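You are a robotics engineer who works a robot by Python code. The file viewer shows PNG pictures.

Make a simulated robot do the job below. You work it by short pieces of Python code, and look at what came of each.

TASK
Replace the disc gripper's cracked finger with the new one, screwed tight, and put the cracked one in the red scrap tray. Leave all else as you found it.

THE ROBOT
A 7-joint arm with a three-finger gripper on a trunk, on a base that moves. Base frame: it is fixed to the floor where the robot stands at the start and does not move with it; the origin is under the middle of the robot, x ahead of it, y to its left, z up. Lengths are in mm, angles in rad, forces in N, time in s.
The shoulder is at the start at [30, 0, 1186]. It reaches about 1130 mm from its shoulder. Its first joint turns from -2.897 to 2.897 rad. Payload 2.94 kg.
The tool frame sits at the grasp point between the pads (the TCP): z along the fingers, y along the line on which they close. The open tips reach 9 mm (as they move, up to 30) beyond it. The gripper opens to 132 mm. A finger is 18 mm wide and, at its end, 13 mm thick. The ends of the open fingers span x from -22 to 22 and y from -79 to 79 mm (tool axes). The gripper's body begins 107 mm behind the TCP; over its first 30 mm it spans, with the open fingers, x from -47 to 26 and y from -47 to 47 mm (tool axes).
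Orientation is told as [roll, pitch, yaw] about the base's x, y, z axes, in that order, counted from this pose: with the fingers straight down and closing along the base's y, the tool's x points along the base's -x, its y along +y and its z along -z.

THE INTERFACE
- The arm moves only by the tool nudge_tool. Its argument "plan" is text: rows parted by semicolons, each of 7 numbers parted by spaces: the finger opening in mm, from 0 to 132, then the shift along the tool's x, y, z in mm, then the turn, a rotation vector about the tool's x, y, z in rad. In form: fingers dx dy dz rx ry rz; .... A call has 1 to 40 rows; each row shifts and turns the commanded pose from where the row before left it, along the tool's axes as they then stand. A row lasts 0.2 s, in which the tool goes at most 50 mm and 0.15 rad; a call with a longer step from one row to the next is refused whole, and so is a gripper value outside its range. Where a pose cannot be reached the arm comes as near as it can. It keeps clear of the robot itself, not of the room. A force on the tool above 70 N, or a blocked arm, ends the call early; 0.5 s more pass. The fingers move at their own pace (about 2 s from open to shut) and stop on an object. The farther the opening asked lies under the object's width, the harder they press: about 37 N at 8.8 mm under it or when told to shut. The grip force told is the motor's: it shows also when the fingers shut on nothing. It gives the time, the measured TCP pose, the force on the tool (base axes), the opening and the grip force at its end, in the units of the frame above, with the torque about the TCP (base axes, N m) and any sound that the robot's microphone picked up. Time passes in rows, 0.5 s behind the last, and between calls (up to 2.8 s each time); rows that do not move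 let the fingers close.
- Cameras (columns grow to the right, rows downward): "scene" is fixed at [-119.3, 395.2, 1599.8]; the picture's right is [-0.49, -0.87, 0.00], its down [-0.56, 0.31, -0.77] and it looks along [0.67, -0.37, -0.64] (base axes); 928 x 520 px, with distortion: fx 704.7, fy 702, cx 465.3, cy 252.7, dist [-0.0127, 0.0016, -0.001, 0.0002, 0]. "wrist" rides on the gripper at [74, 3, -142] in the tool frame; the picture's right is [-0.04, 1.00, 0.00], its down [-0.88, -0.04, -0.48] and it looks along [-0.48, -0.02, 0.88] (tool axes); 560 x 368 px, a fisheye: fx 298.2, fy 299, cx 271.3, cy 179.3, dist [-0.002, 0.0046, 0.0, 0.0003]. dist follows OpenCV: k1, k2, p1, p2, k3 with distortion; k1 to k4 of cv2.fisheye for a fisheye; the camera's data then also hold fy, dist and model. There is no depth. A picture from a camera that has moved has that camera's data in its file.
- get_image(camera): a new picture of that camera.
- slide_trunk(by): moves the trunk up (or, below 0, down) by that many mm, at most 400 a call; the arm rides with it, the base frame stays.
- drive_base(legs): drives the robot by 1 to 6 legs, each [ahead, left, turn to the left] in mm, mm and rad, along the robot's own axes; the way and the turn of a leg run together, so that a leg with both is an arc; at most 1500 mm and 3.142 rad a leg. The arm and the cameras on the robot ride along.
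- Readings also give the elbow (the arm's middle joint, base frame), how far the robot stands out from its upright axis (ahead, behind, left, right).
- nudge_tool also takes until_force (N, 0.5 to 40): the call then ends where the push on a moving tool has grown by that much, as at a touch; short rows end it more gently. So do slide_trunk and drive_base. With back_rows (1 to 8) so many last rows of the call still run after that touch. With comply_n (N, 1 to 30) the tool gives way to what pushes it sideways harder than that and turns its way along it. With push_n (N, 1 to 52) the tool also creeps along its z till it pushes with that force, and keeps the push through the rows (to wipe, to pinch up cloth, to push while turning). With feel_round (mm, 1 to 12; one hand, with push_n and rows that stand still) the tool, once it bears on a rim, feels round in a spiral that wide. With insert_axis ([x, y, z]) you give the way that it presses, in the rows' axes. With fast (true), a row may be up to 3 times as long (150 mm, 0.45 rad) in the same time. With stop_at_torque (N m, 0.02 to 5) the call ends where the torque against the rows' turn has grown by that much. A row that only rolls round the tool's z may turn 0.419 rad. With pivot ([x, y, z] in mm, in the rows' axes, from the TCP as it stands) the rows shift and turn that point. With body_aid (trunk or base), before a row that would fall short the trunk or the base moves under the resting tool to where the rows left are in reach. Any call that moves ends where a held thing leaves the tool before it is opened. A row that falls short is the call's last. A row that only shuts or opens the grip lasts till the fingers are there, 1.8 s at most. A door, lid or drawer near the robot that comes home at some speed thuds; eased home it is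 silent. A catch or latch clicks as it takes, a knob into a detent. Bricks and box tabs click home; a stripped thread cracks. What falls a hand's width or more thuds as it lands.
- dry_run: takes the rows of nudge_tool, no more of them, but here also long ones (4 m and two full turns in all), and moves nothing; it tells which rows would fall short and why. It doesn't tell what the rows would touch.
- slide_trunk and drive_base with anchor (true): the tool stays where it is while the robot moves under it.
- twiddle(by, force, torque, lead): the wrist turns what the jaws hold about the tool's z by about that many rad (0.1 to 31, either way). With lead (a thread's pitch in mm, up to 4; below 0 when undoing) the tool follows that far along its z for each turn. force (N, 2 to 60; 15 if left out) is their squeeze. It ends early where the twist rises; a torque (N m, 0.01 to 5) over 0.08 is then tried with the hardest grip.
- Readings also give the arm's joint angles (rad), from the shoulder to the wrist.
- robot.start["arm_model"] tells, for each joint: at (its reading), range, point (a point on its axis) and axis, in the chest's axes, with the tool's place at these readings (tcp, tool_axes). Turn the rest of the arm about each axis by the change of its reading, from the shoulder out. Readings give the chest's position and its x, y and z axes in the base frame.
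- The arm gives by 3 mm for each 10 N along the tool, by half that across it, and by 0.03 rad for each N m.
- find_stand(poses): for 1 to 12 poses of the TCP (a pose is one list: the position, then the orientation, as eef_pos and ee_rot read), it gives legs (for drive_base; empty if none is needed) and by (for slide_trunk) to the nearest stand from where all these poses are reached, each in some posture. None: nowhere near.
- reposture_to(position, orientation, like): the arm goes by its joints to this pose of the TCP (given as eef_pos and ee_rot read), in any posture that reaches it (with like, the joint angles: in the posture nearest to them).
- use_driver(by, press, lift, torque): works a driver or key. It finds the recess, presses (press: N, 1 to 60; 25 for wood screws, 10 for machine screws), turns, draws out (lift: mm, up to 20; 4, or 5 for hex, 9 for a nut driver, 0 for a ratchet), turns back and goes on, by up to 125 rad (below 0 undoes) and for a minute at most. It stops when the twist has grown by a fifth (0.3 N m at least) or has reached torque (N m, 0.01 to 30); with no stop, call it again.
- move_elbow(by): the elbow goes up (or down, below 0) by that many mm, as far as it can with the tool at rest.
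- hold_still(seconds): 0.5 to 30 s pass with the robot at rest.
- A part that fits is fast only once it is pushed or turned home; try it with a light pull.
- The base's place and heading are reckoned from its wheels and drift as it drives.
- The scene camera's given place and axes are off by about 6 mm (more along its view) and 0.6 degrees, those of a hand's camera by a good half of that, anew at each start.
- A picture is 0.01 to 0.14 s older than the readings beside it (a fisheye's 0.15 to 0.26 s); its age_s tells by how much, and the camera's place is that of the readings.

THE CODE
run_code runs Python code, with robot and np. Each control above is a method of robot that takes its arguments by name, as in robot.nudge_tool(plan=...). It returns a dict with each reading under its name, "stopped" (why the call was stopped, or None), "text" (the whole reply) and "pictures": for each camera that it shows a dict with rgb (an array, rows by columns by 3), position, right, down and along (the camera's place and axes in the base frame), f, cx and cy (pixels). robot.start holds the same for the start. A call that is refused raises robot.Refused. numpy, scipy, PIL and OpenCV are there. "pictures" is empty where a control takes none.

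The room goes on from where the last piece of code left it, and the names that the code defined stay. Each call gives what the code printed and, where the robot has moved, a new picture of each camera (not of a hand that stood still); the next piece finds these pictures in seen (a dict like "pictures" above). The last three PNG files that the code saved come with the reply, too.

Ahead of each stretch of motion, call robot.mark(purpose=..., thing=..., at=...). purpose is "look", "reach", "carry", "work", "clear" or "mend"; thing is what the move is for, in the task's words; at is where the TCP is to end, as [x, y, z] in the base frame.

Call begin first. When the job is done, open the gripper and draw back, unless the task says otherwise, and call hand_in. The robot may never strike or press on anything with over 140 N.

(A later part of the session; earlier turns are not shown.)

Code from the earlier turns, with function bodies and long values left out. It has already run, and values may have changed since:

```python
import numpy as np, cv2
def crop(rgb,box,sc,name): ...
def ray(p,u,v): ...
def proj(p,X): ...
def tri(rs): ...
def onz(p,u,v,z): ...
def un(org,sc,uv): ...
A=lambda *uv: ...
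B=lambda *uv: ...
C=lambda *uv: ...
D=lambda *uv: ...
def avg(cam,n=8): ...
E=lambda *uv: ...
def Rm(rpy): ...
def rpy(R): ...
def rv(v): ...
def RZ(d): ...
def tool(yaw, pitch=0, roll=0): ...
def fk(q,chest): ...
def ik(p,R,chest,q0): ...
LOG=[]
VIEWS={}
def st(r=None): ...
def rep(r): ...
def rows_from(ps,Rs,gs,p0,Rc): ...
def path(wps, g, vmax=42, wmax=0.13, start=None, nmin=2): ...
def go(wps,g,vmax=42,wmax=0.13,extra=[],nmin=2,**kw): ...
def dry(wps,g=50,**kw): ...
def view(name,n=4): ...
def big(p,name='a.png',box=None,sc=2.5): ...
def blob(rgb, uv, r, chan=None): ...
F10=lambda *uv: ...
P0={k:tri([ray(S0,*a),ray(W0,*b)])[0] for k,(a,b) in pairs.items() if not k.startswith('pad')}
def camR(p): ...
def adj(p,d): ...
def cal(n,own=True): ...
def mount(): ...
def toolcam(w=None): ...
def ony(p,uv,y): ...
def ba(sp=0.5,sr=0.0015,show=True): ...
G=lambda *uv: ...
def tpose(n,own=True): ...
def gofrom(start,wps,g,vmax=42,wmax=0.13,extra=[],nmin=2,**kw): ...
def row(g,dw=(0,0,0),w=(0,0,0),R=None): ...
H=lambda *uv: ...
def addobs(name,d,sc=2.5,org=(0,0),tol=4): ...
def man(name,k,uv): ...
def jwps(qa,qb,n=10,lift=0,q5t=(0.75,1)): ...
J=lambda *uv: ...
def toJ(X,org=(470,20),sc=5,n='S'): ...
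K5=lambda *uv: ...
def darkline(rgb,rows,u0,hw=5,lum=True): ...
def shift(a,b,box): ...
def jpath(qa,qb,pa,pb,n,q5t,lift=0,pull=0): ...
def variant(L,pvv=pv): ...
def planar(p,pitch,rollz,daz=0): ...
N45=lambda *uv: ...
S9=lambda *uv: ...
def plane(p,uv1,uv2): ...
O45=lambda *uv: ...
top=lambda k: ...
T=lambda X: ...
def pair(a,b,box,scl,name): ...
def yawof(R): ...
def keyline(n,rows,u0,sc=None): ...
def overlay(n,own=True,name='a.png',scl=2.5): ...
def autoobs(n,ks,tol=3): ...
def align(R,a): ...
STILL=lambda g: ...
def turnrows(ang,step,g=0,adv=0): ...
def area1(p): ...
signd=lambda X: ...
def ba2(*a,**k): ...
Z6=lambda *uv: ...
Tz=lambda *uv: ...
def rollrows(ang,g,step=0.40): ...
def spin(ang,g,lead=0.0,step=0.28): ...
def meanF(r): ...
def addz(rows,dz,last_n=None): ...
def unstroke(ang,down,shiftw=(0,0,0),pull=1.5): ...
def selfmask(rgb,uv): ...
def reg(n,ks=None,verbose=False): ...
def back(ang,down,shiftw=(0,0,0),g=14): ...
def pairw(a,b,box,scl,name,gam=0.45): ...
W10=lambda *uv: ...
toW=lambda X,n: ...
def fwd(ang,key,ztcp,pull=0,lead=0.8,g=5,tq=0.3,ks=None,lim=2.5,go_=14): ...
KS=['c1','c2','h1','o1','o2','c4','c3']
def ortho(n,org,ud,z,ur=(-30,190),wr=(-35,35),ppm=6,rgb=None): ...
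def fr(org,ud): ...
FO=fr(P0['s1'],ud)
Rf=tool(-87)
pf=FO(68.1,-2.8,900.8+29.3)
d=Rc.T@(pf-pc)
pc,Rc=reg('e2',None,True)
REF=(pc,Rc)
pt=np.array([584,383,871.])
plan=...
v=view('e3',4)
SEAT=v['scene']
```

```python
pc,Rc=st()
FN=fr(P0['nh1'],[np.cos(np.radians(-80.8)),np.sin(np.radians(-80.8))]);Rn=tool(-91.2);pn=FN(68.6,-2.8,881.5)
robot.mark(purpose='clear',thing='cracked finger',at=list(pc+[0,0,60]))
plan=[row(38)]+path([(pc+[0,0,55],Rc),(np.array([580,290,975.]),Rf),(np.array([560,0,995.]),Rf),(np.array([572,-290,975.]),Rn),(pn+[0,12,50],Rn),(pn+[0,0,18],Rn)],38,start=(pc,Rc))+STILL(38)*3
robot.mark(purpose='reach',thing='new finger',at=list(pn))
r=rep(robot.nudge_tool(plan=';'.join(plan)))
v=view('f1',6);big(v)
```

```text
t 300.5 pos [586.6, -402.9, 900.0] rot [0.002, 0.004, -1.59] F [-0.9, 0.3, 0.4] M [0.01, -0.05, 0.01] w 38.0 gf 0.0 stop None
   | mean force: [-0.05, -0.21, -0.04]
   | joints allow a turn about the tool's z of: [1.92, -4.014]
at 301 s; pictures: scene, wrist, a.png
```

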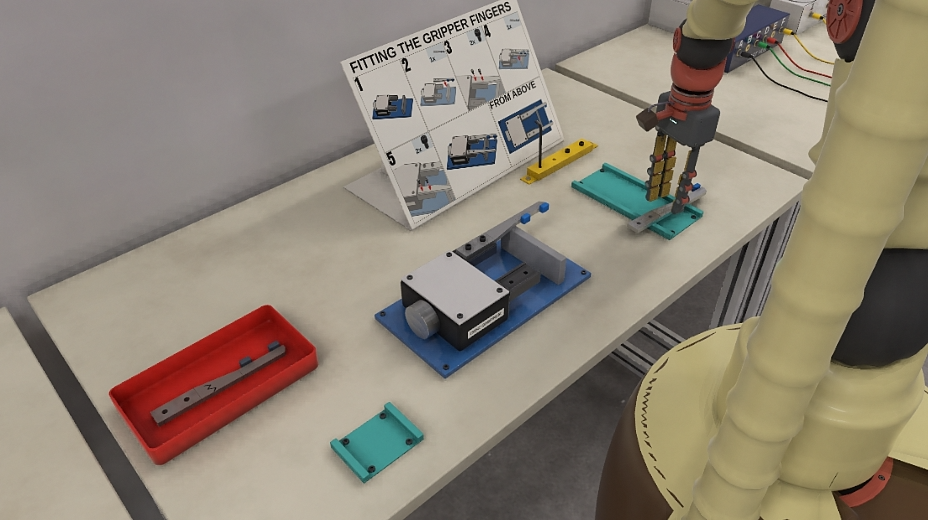

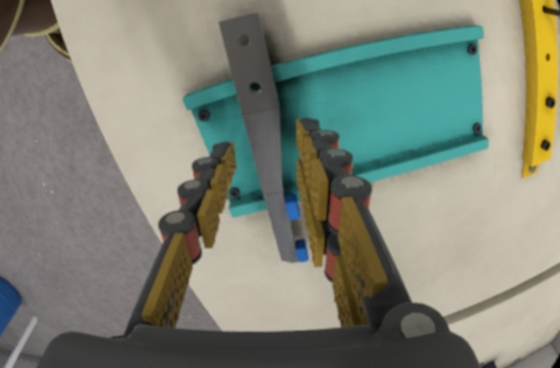

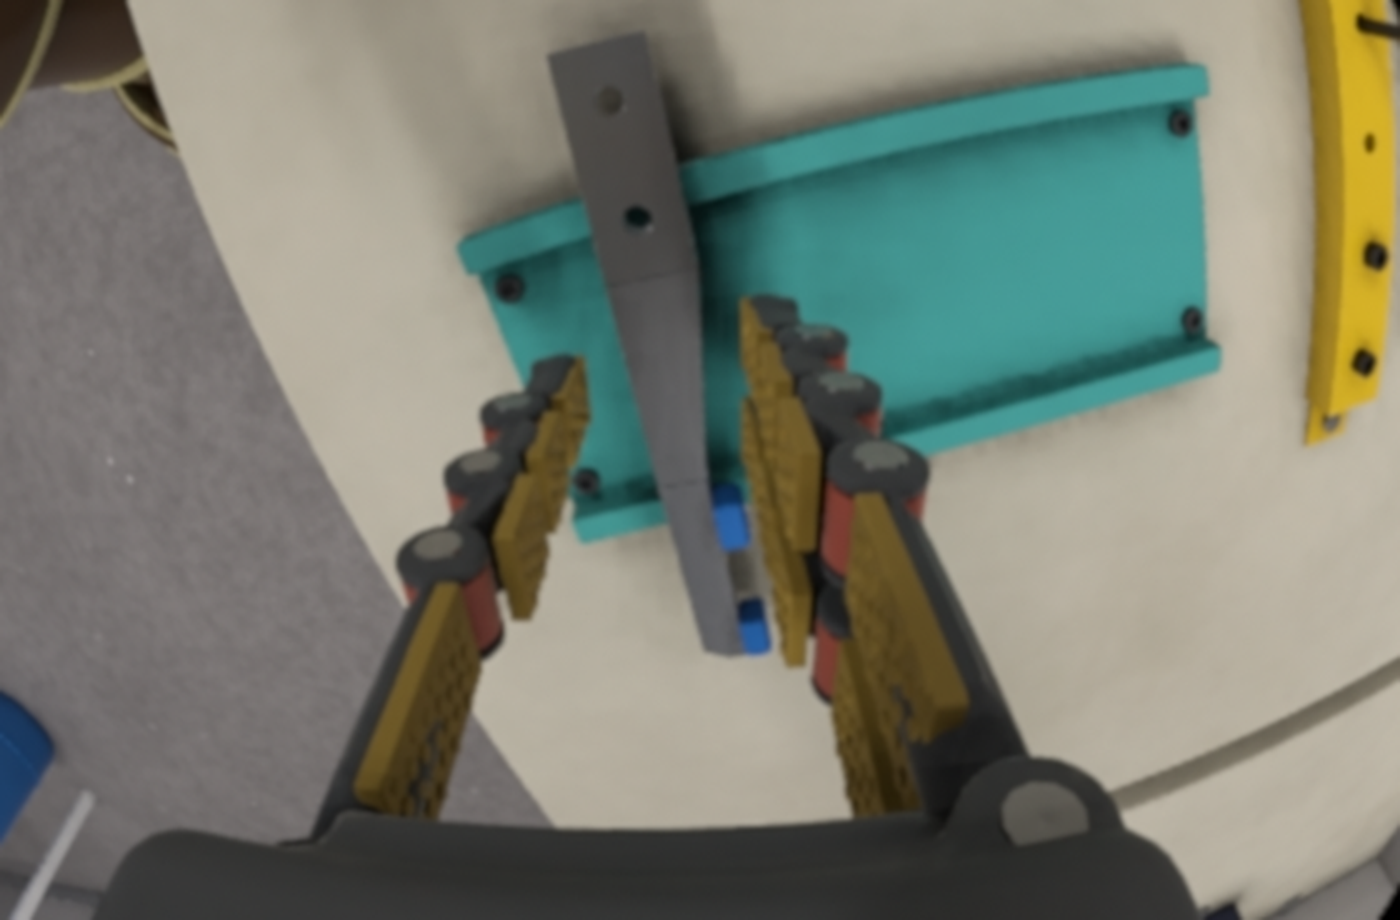

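```python
Q25=lambda *uv:un((0,0),2.5,uv)
man('f1','nh1',Q25(609,100));man('f1','nh2',Q25(638,217));addobs('f1',dict(r2=(510,287),r4=(1181,123),y2=(1369,143)));man('f1','r1',Q25(587,481));man('f1','r3',Q25(1192,320))
ba2('w','f1',show=['nh1','nh2','s1','s2','y1'])
pc,Rc=tpose('f1');print(pc,[Rc.T@(P0[k]-pc) for k in('nh1','nh2')])
pr,Rr=reg('e2',None);hs=[onz(cal('e2'),*un((190,0),7,uv),907) for uv in((372,305),(460,672))];print([Rr.T@(h-pr) for h in hs],hs,P0['s1'],P0['s2'])
```

```text
w [ 4.06 -0.7   1.9 ] [-2.75 -2.22 -2.05] sd [0.29 0.4  0.55] [1.48 1.27 1.24] 
f1 rms 0.26 {'r3': [-0.1, 0.8]} [ 0.62  0.66 -0.09] [-5.12  0.55 -4.91]
nh1 [ 577.34 -334.71  858.79] [0.46 0.47 0.76]
nh2 [ 582.11 -364.19  858.46] [0.48 0.5  0.77]
s1 [520.9  -41.56 909.6 ] [0.36 0.35 0.77]
s2 [527.86 -70.79 909.39] [0.39 0.38 0.78]
y1 [ 811.24 -290.79  855.62] [0.6  0.51 0.76]
[ 586.36 -404.26  900.45] [array([ 69.45, -10.23,  41.56]), array([40.05, -4.97, 41.93])]
[array([68.04, -8.8 , 22.28]), array([38.55, -3.74, 22.29])] [array([521.42, -41.51, 907.  ]), array([528.09, -70.68, 907.  ])] [520.9  -41.56 909.6 ] [527.86 -70.79 909.39]
at 301 s; pictures: none, as the robot has not moved
```

```python
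d=np.array([1.4,-1.3,18.9]);plan=['%.1f %.3f %.3f %.3f 0 0 0'%(g,*(d*f)) for g,f in((36,.25),(33,.35),(30,.28),(30,.12))]+STILL(30)+STILL(15)*3
r=rep(robot.nudge_tool(plan=';'.join(plan)))
v=view('f2',8);pc,Rc=reg('f2',['r2','r4','r3','y2'],True);print(pc);big(v,'a.png',(190,0,350,160),7)
```

```text
t 303.1 pos [585.7, -402.8, 879.2] rot [0.002, 0.006, -1.589] F [0.2, 1.0, -0.4] M [-0.04, -0.02, -0.02] w 21.6 gf 21.5 stop None
   | mean force: [-0.02, 0.13, -0.11]
   | joints allow a turn about the tool's z of: [1.92, -4.014]
f2 ['r2', 'r4'] rms 0.06 [ 0.28  0.97 -1.34] [-0.69  2.53 -2.67]
[ 584.92 -402.32  881.45]
at 303 s; pictures: scene, wrist, a.png
```

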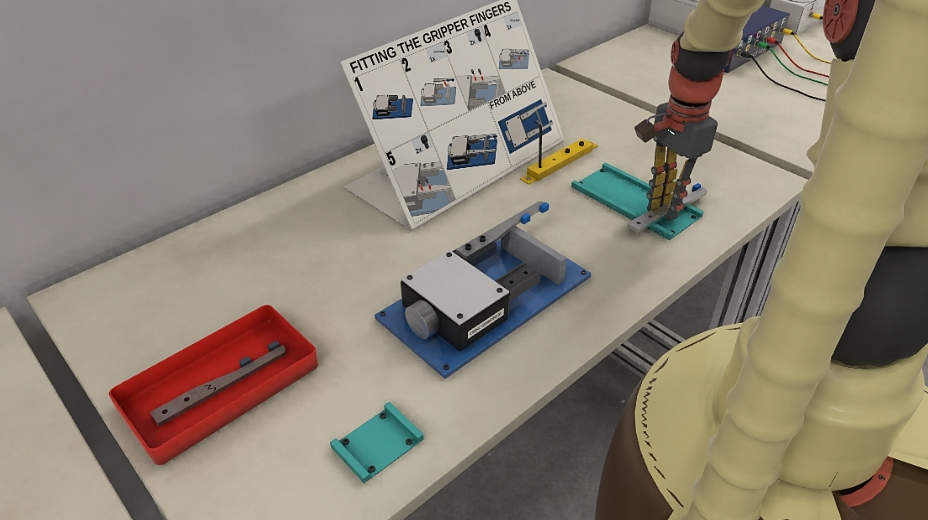

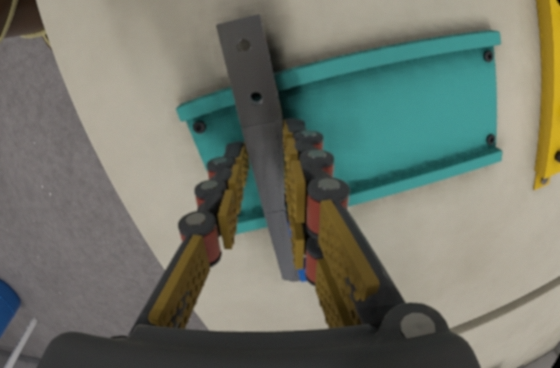

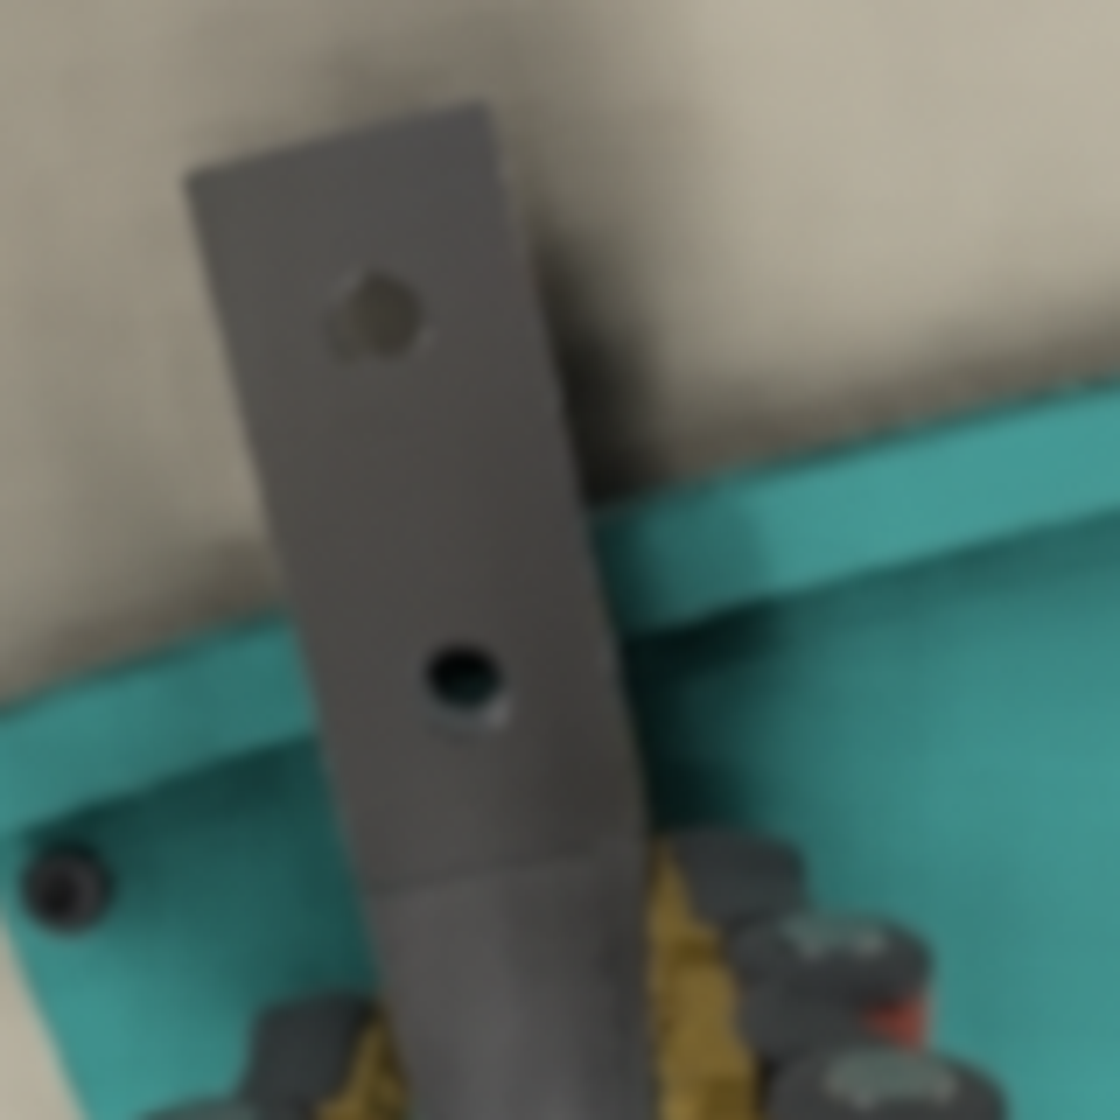

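```python
pr,Rr=REF;Rt=tool(yawof(Rr))
pt=pr+Rt@[0.9,-0.3,0]
robot.mark(purpose='carry',thing='new finger',at=list(pt))
plan=['15 0 0 -3 0 0 0','15 0 0 -8 0 0 0']+path([(pc+[-2,8,48],Rc),(np.array([566,-320,965.]),tool(-90)),(np.array([541,-150,975.]),Rt),(pt+[0,-2,26],Rt)],15,start=(pc+[0,0,11],Rc))+['15 0 0 %.1f 0 0 0'%z for z in(7,6,4,2)]+STILL(15)*3
r=rep(robot.nudge_tool(plan=';'.join(plan)))
v=view('f3',8);pc,Rc=reg('f3',None,True);print(pc,rpy(Rc).round(4).tolist(),pt,rpy(Rr).round(4).tolist());pairw(VIEWS['e2'],v,(195,0,300,135),6,'a.png',0.6);big(v['scene'],'b.png',(470,215,600,310),10)
```

```text
t 307.8 pos [536.6, -110.3, 934.1] rot [-0.001, -0.001, -1.521] F [-0.5, 0.1, -2.4] M [0.03, 0.0, -0.01] w 21.6 gf 21.8 stop None
   | mean force: [0.09, 0.22, -2.02]
   | joints allow a turn about the tool's z of: [1.396, -4.538]
f3 ['o1', 'o2'] rms 0.06 [-0.08 -1.67 -0.86] [ 2.13  0.12 -0.29]
[ 535.23 -108.44  934.31] [-0.0001, 0.0, -1.5217] [ 533.71 -108.11  929.29] [-0.0053, -0.0011, -1.5159]
at 308 s; pictures: scene, wrist, a.png, b.png
```

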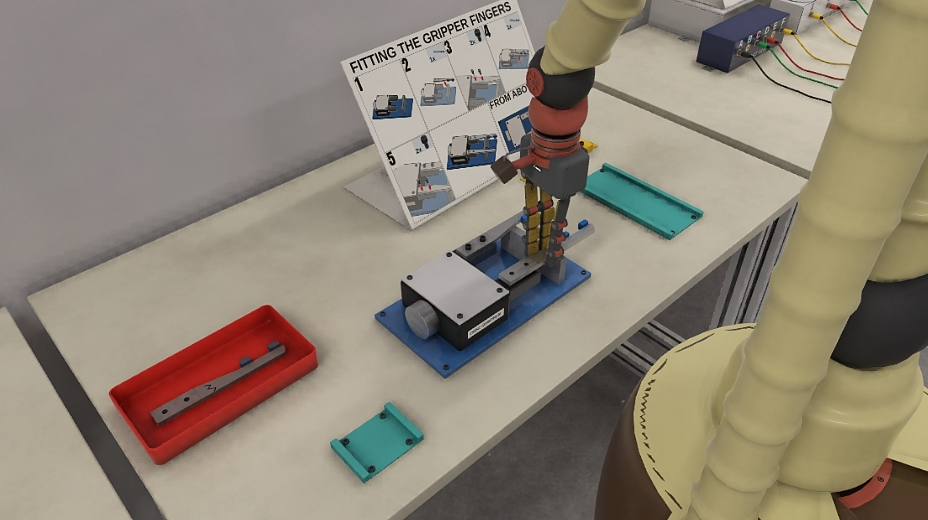

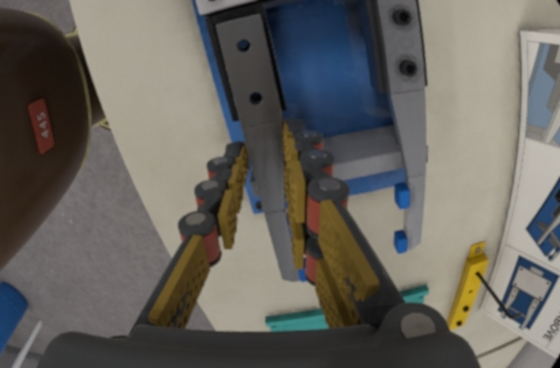

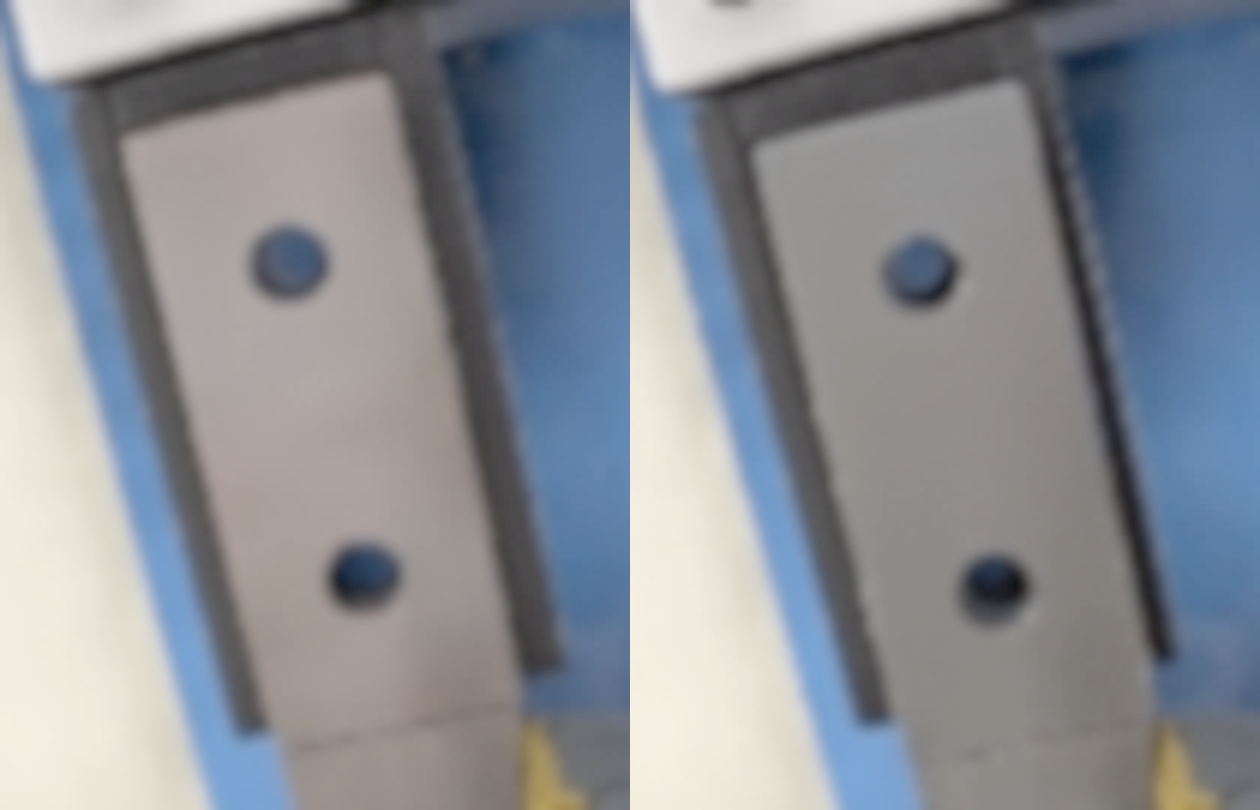

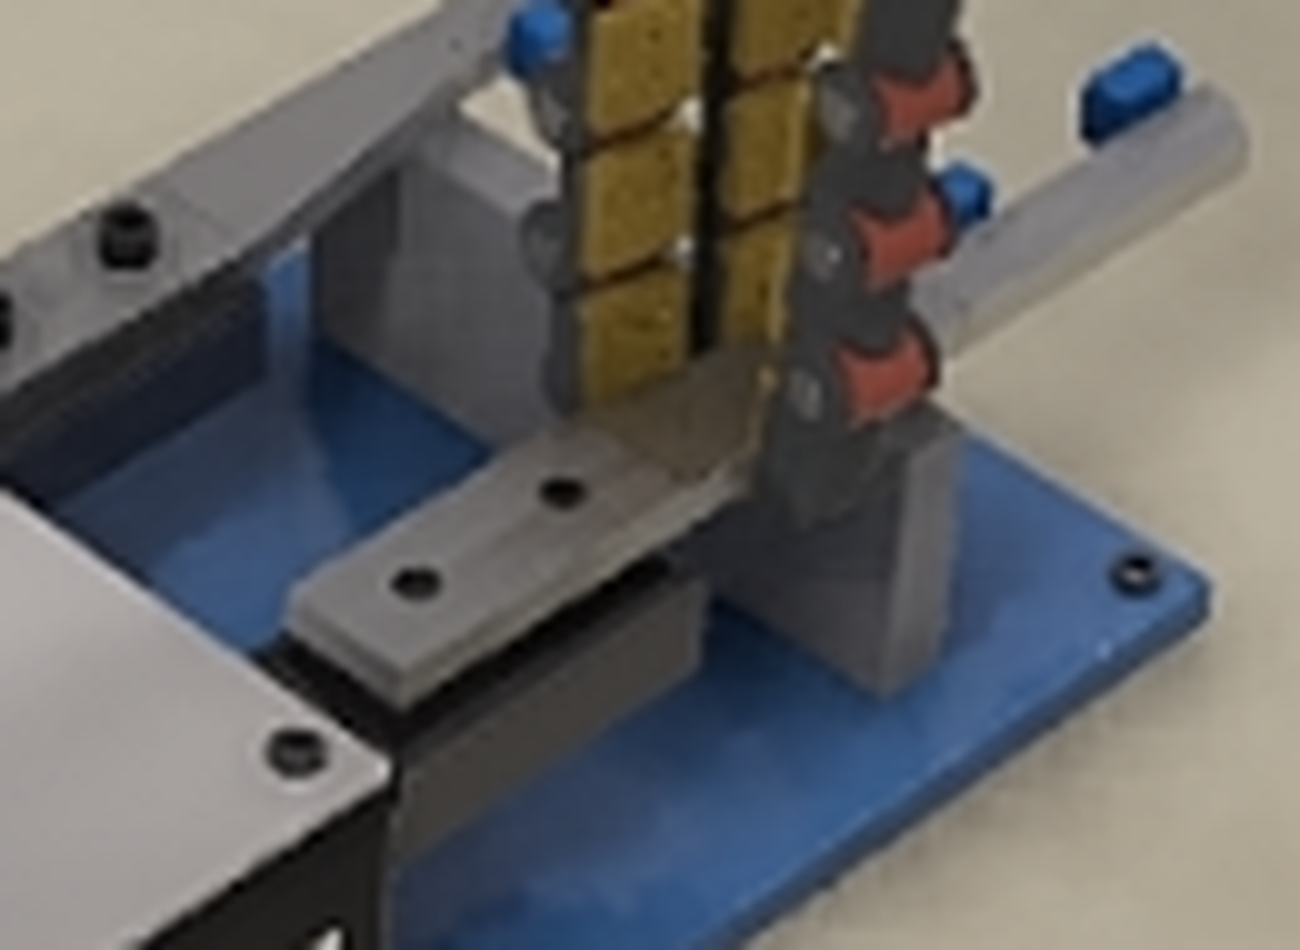

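```python
def holes(n,guess,zt=22.6):
    pc,Rc=tpose(n);out=[]
    for uv in guess:
        o,d=ray(toolcam(),*uv);X=o+d*(zt-o[2])/d[2];out.append(pc+Rc@X)
    return np.array(out)
A6=lambda *uv:un((195,0),6,uv)
HPX=[A6(291,273),A6(365,590)]
hn=holes('f3',HPX);ho=holes('e2',[A6(289,262),A6(364,576)],22.3)
tg=np.array([P0['s1'],P0['s2']]);print(hn,'\n',ho,'\n',tg)
# seat holes from the scene picture
sb=[blob(SEAT['rgb'],un((470,215),10,uv),1.8) for uv in((411,670),(557,577))];print([onz(cal('S'),*b,899) for b in sb])
sn_=[blob(v['scene']['rgb'],un((470,215),10,uv),2.0) for uv in((415,583),(561,491))];print([onz(cal('S'),*b,hn[i][2]) for i,b in enumerate(sn_)])
# jaw corners in both wrist views
for n,uvs in(('e2',[(243,737),(565,668),(73,95)]),('f3',[(860-630,724),(1177-630,658),(695-630,112)])): print(n,[onz(cal(n),*A6(*uv),901.5) for uv in uvs])
```

```text
[[523.26 -42.   911.72]
 [529.65 -71.54 911.72]] 
 [[521.43 -41.57 906.98]
 [528.07 -70.69 906.99]] 
 [[520.9  -41.56 909.6 ]
 [527.86 -70.79 909.39]]
[array([520.83, -41.06, 899.  ]), array([527.62, -70.99, 899.  ])]
[array([524.66, -44.06, 911.72]), array([531.24, -73.47, 911.72])]
e2 [array([515.7 , -88.19, 901.5 ]), array([547.13, -80.76, 901.5 ]), array([501.1 , -25.26, 901.5 ])]
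f3 [array([515.24, -87.73, 901.5 ]), array([547.1 , -80.71, 901.5 ]), array([501.05, -25.88, 901.5 ])]
at 308 s; pictures: none, as the robot has not moved
```

```python
PVF=list(Rc.T@(hn.mean(0)-pc))
rows=[row(15,[-1.0,0.35,-1.0],[0,0,0.004],R=Rc),row(15,[-0.85,0.3,-0.8],[0,0,0.003],R=Rc)]+STILL(15)*3
r=rep(robot.nudge_tool(plan=';'.join(rows),pivot=PVF,until_force=4))
v=view('f4',8);pc,Rc=reg('f4',None,True);hn=holes('f4',HPX);print(pc,hn-tg);pairw(VIEWS['e2'],v,(195,0,300,135),6,'a.png',0.6)
```

```text
t 308.9 pos [535.0, -109.4, 932.3] rot [-0.002, -0.001, -1.51] F [0.5, 1.2, -2.4] M [0.05, 0.02, -0.02] w 21.6 gf 22.4 stop None
   | mean force: [0.15, 0.13, -1.8]
   | joints allow a turn about the tool's z of: [1.396, -4.538]
f4 ['o1', 'o2'] rms 0.05 [-0.19 -0.57 -0.2 ] [ 1.01 -0.33 -0.14]
[ 533.54 -108.76  931.83] [[ 0.04 -0.89 -0.41]
 [-0.27 -1.14 -0.18]]
at 309 s; pictures: scene, wrist, a.png
```

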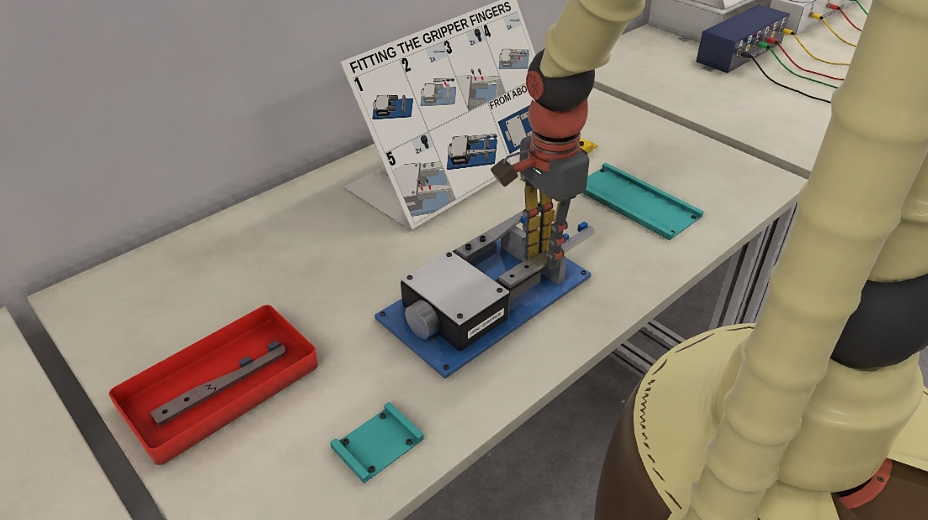

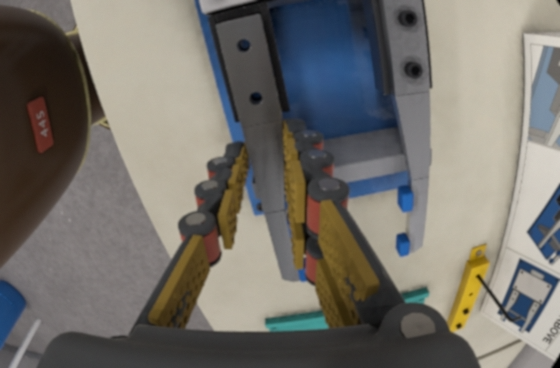

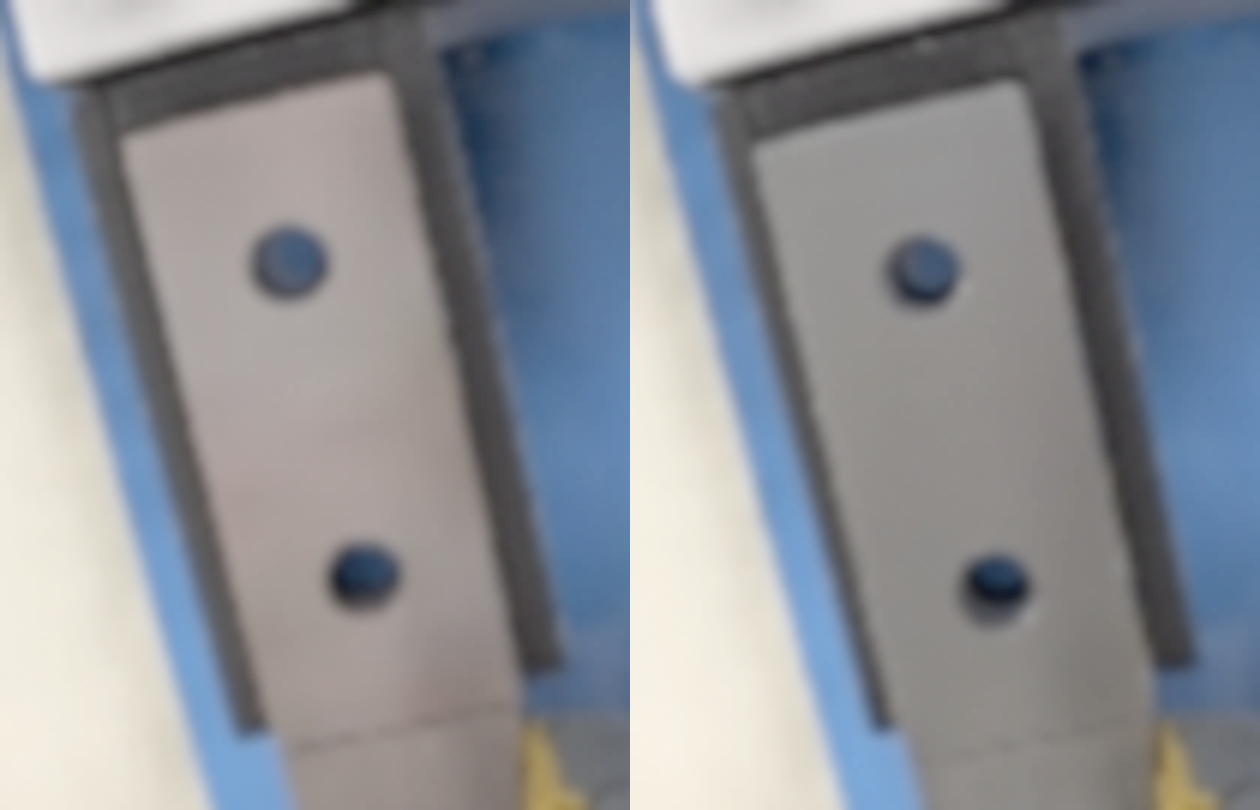

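```python
rows=[row(15,[0.3,1.25,0],R=Rc),row(15,[0,0,-0.4],R=Rc)]+[row(15,[0,0,-0.7],R=Rc)]*8
r=rep(robot.nudge_tool(plan=';'.join(rows),until_force=5))
v=view('f5',8);pc,Rc=reg('f5',None,True);hn=holes('f5',HPX);print(pc,hn-tg);pairw(VIEWS['e2'],v,(195,0,300,135),6,'a.png',0.6);pairw(VIEWS['e2']['scene'],v['scene'],(490,220,600,300),6,'b.png',0.7)
```

```text
t 311.4 pos [533.3, -106.8, 929.2] rot [-0.002, -0.001, -1.509] F [-1.2, -1.0, -0.9] M [-0.01, 0.02, 0.02] w 21.6 gf 22.4 stop stopped in row 10: the force on the tool changed by as much as was asked; the commanded pose now lies on the row's line, as far along as the tool got
   | joints allow a turn about the tool's z of: [1.396, -4.538]
   | stopped in row 10: the force on the tool changed by as much as was asked; the commanded pose now lies on the row's line, as far along as the tool got
f5 ['o1', 'o2'] rms 0.09 [-0.05  0.18 -0.32] [ 0.18 -0.18  0.6 ]
[ 533.79 -106.9   928.92] [[ 0.29  0.92 -3.46]
 [ 0.    0.67 -3.16]]
at 311 s; pictures: scene, wrist, a.png, b.png
```

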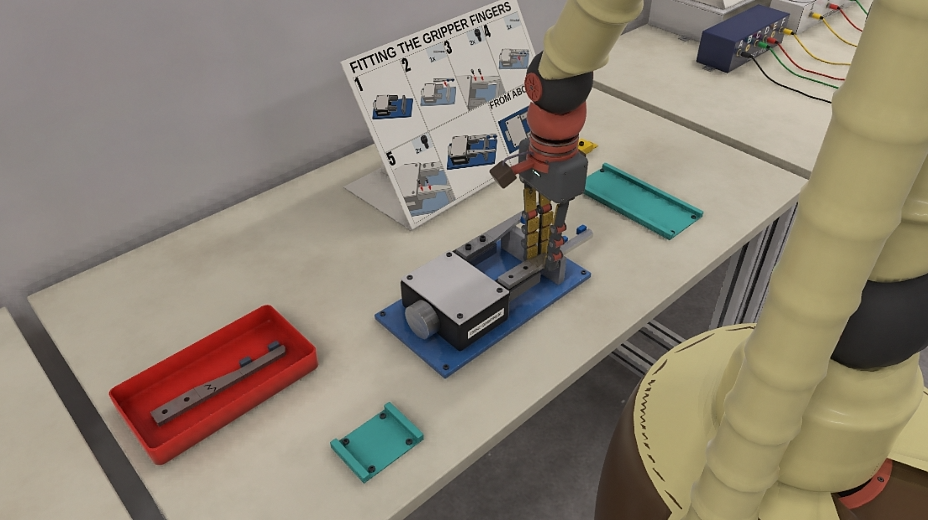

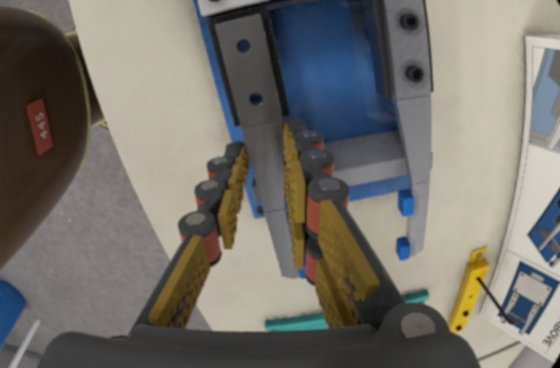

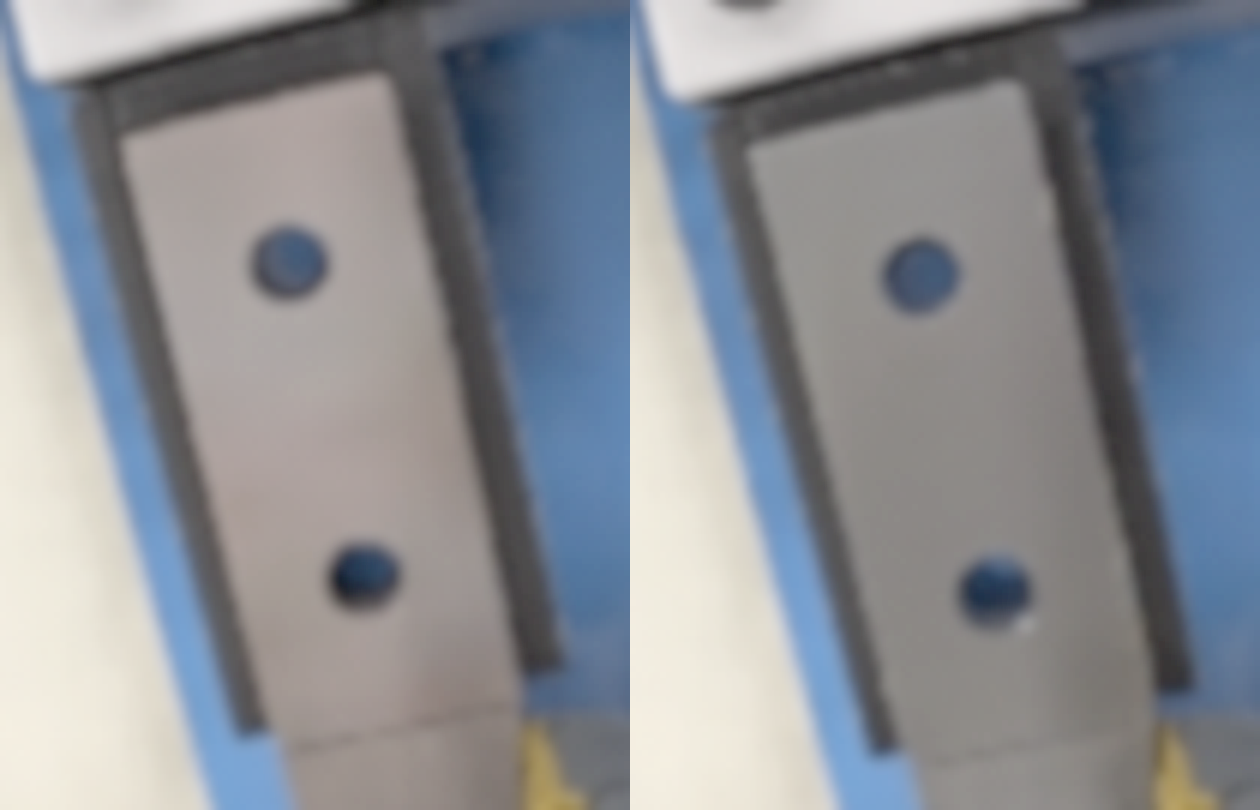

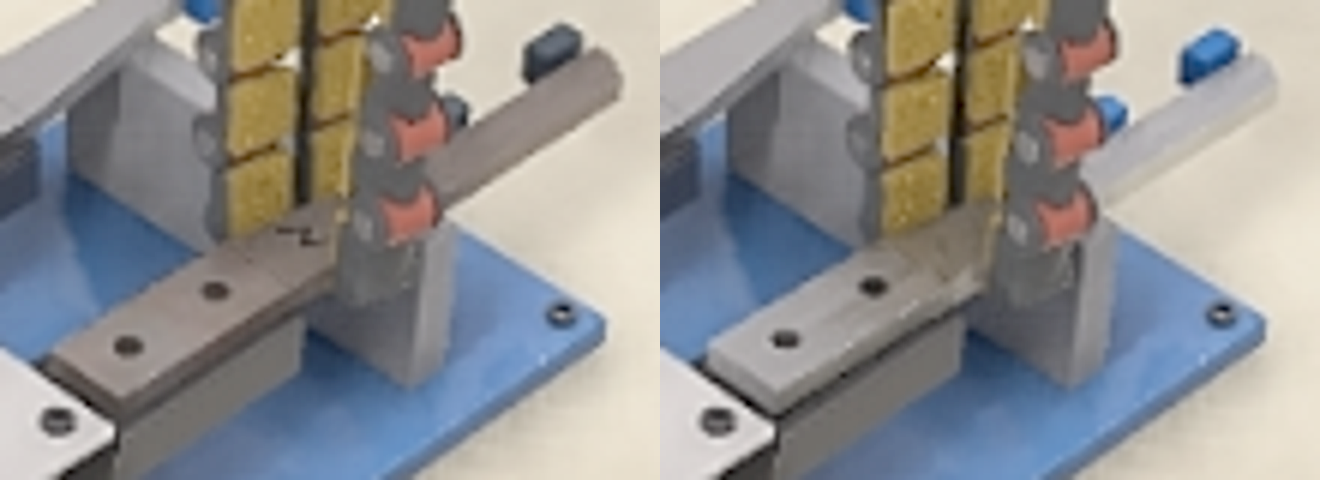

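```python
import inspect
v=view('f6',6)
pc,Rc=reg('f6',KS,True);print(pc,rpy(Rc),st())
print('HPX',HPX,'tg',tg, 'PVF',PVF)
print(holes('f6',HPX))
pairw(VIEWS['e2']['scene'],v['scene'],(490,220,600,300),6,'a.png')
big(v,'b.png',None,2.5)
big(VIEWS['e2'],'c.png',None,2.5)
```

```text
f6 ['h1', 'o1', 'o2'] rms 0.19 [ 0.01  0.74 -0.35] [-0.15  1.66 -5.44]
[ 534.14 -107.44  929.25] [-0.   -0.   -1.51] (array([ 533.3, -106.8,  929.2]), array([[-0.06,  1.  , -0.  ],
       [ 1.  ,  0.06, -0.  ],
       [-0.  , -0.  , -1.  ]]))
HPX [(243.08333333333334, 45.083333333333336), (255.41666666666666, 97.91666666666667)] tg [[520.9  -41.56 909.6 ]
 [527.86 -70.79 909.39]] PVF [np.float64(52.04035055435793), np.float64(-6.228314973960677), np.float64(22.59999999999993)]
[[521.1  -41.27 906.46]
 [527.96 -70.7  906.54]]
at 311 s; pictures: a.png, b.png, c.png
```

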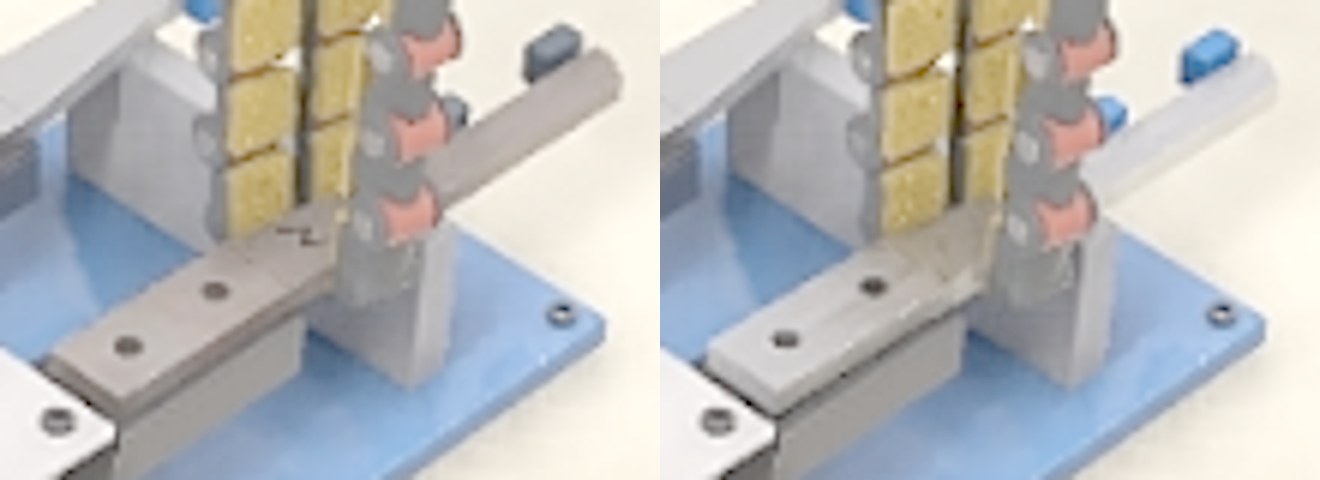

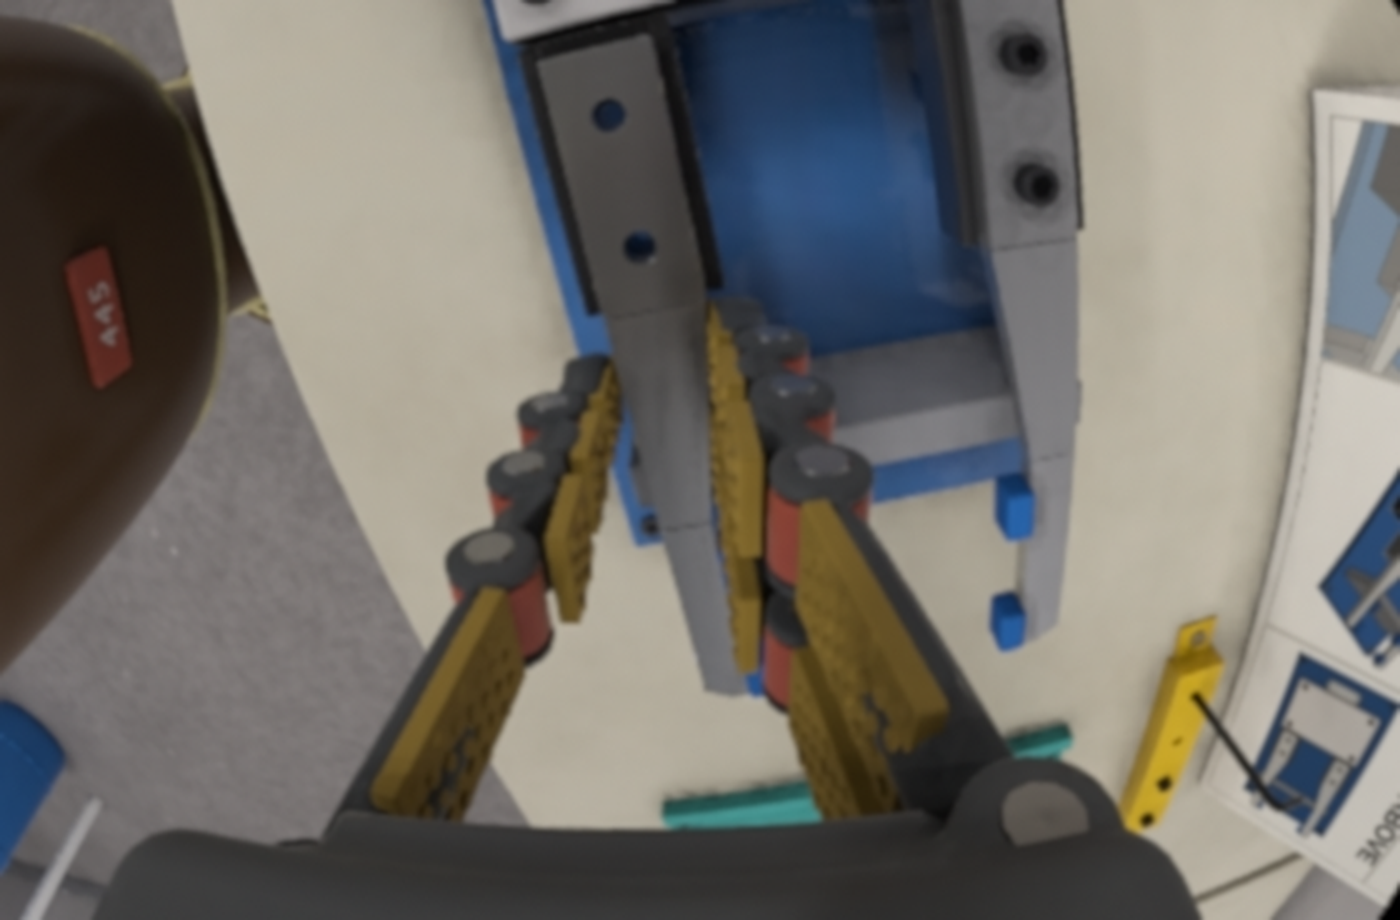

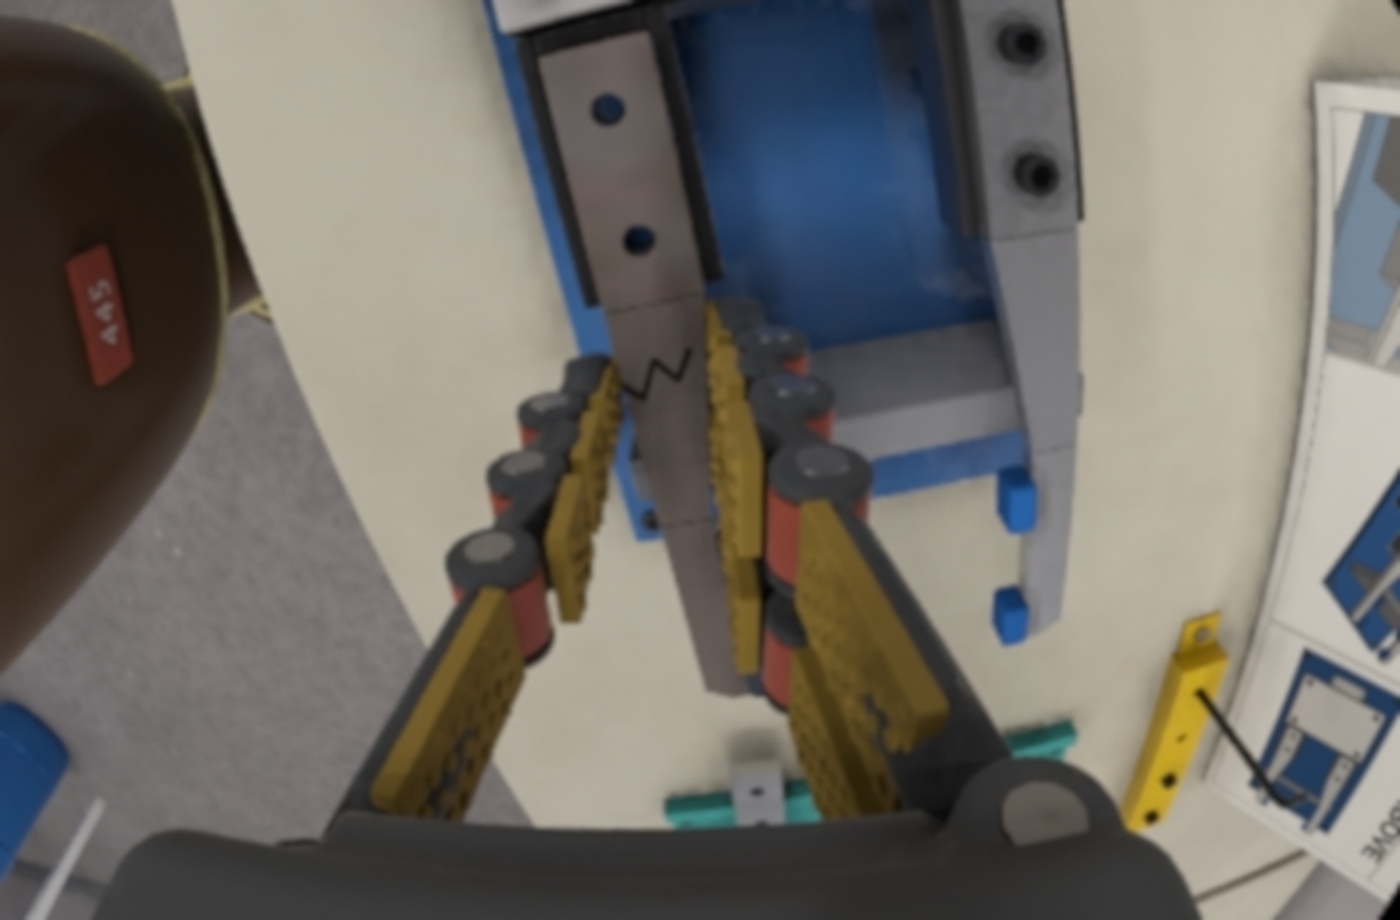

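```python
for l in LOG[-6:]: print(l['time_s'],l['eef_pos'],l['ee_rot'],l['contact_force'],l['moment'],l['grip_width'],l['stopped'])
rr=[robot.get_image(camera='wrist') for i in range(10)]
print(rr[-1].keys())
if 'moment' in rr[-1]:
    print(np.mean([r['contact_force'] for r in rr],0),np.mean([r['moment'] for r in rr],0),np.std([r['moment'] for r in rr],0))
print(SEAT,REF,FO,FN)
pairw(VIEWS['e2'],VIEWS['f6'],(195,0,305,140),6,'a.png',0.5)
pairw(VIEWS['f3'],VIEWS['f4'],(195,0,305,140),6,'b.png',0.5)
pairw(VIEWS['f1']['scene'],VIEWS['f6']['scene'],(490,240,560,300),9,'c.png')
```

```text
292.9 [587.5, 383.1, 873.0] [-0.002, 0.002, -1.524] [-0.1, 0.6, -1.5] [0.05, 0.01, -0.01] 21.7 stopped in row 7: the force on the tool changed by as much as was asked; the commanded pose now lies on the row's line, as far along as the tool got
300.5 [586.6, -402.9, 900.0] [0.002, 0.004, -1.59] [-0.9, 0.3, 0.4] [0.01, -0.05, 0.01] 38.0 None
303.1 [585.7, -402.8, 879.2] [0.002, 0.006, -1.589] [0.2, 1.0, -0.4] [-0.04, -0.02, -0.02] 21.6 None
307.8 [536.6, -110.3, 934.1] [-0.001, -0.001, -1.521] [-0.5, 0.1, -2.4] [0.03, 0.0, -0.01] 21.6 None
308.9 [535.0, -109.4, 932.3] [-0.002, -0.001, -1.51] [0.5, 1.2, -2.4] [0.05, 0.02, -0.02] 21.6 None
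311.4 [533.3, -106.8, 929.2] [-0.002, -0.001, -1.509] [-1.2, -1.0, -0.9] [-0.01, 0.02, 0.02] 21.6 stopped in row 10: the force on the tool changed by as much as was asked; the commanded pose now lies on the row's line, as far along as the tool got
dict_keys(['stopped', 'text', 'taken', 'pictures'])
{'position': array([-119.3,  395.2, 1599.8]), 'right': array([-0.49, -0.87,  0.  ]), 'down': array([-0.56,  0.31, -0.77]), 'along': array([ 0.67, -0.37, -0.64]), 'f': 704.7, 'cx': 465.3, 'cy': 252.7, 'fy': 702.0, 'dist': array([-0.01,  0.  , -0.  ,  0.  ,  0.  ]), 'model': 'radial', 'age_s': 0.036, 'rgb': array([[[143, 135, 136],
        [144, 136, 136],
        [142, 136, 136],
        ...,
        [169, 157, 111],
        [169, 157, 111],
        [170, 158, 112]],

       [[144, 136, 137],
        [143, 136, 137],
        [142, 136, 136],
        ...,
        [168, 156, 111],
        [168, 157, 111],
        [168, 157, 111]],

       [[142, 135, 136],
        [142, 135, 136],
        [142, 136, 136],
        ...,
        [168, 157, 112],
        [170, 158, 112],
        [169, 157, 112]],

       ...,

       [[163, 152, 134],
        [163, 153, 135],
        [163, 152, 135],
        ...,
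        [ 80,  59,  41],
        [ 80,  59,  41],
        [ 81,  59,  41]],

       [[163, 153, 135],
        [164, 154, 136],
        [163, 152, 134],
        ...,
        [ 80,  58,  40],
        [ 80,  58,  40],
        [ 81,  59,  42]],

       [[164, 154, 136],
        [164, 154, 136],
        [164, 153, 136],
        ...,
        [ 80,  58,  41],
        [ 81,  58,  41],
        [ 81,  59,  42]]], shape=(520, 928, 3), dtype=uint8)} (array([ 534.06, -108.99,  929.29]), array([[-0.05,  1.  , -0.01],
       [ 1.  ,  0.05, -0.  ],
       [-0.  , -0.01, -1.  ]])) <function fr.<locals>.<lambda> at 0x7f33ce330680> <function fr.<locals>.<lambda> at 0x7f33ce351120>
at 311 s; pictures: a.png, b.png, c.png
```

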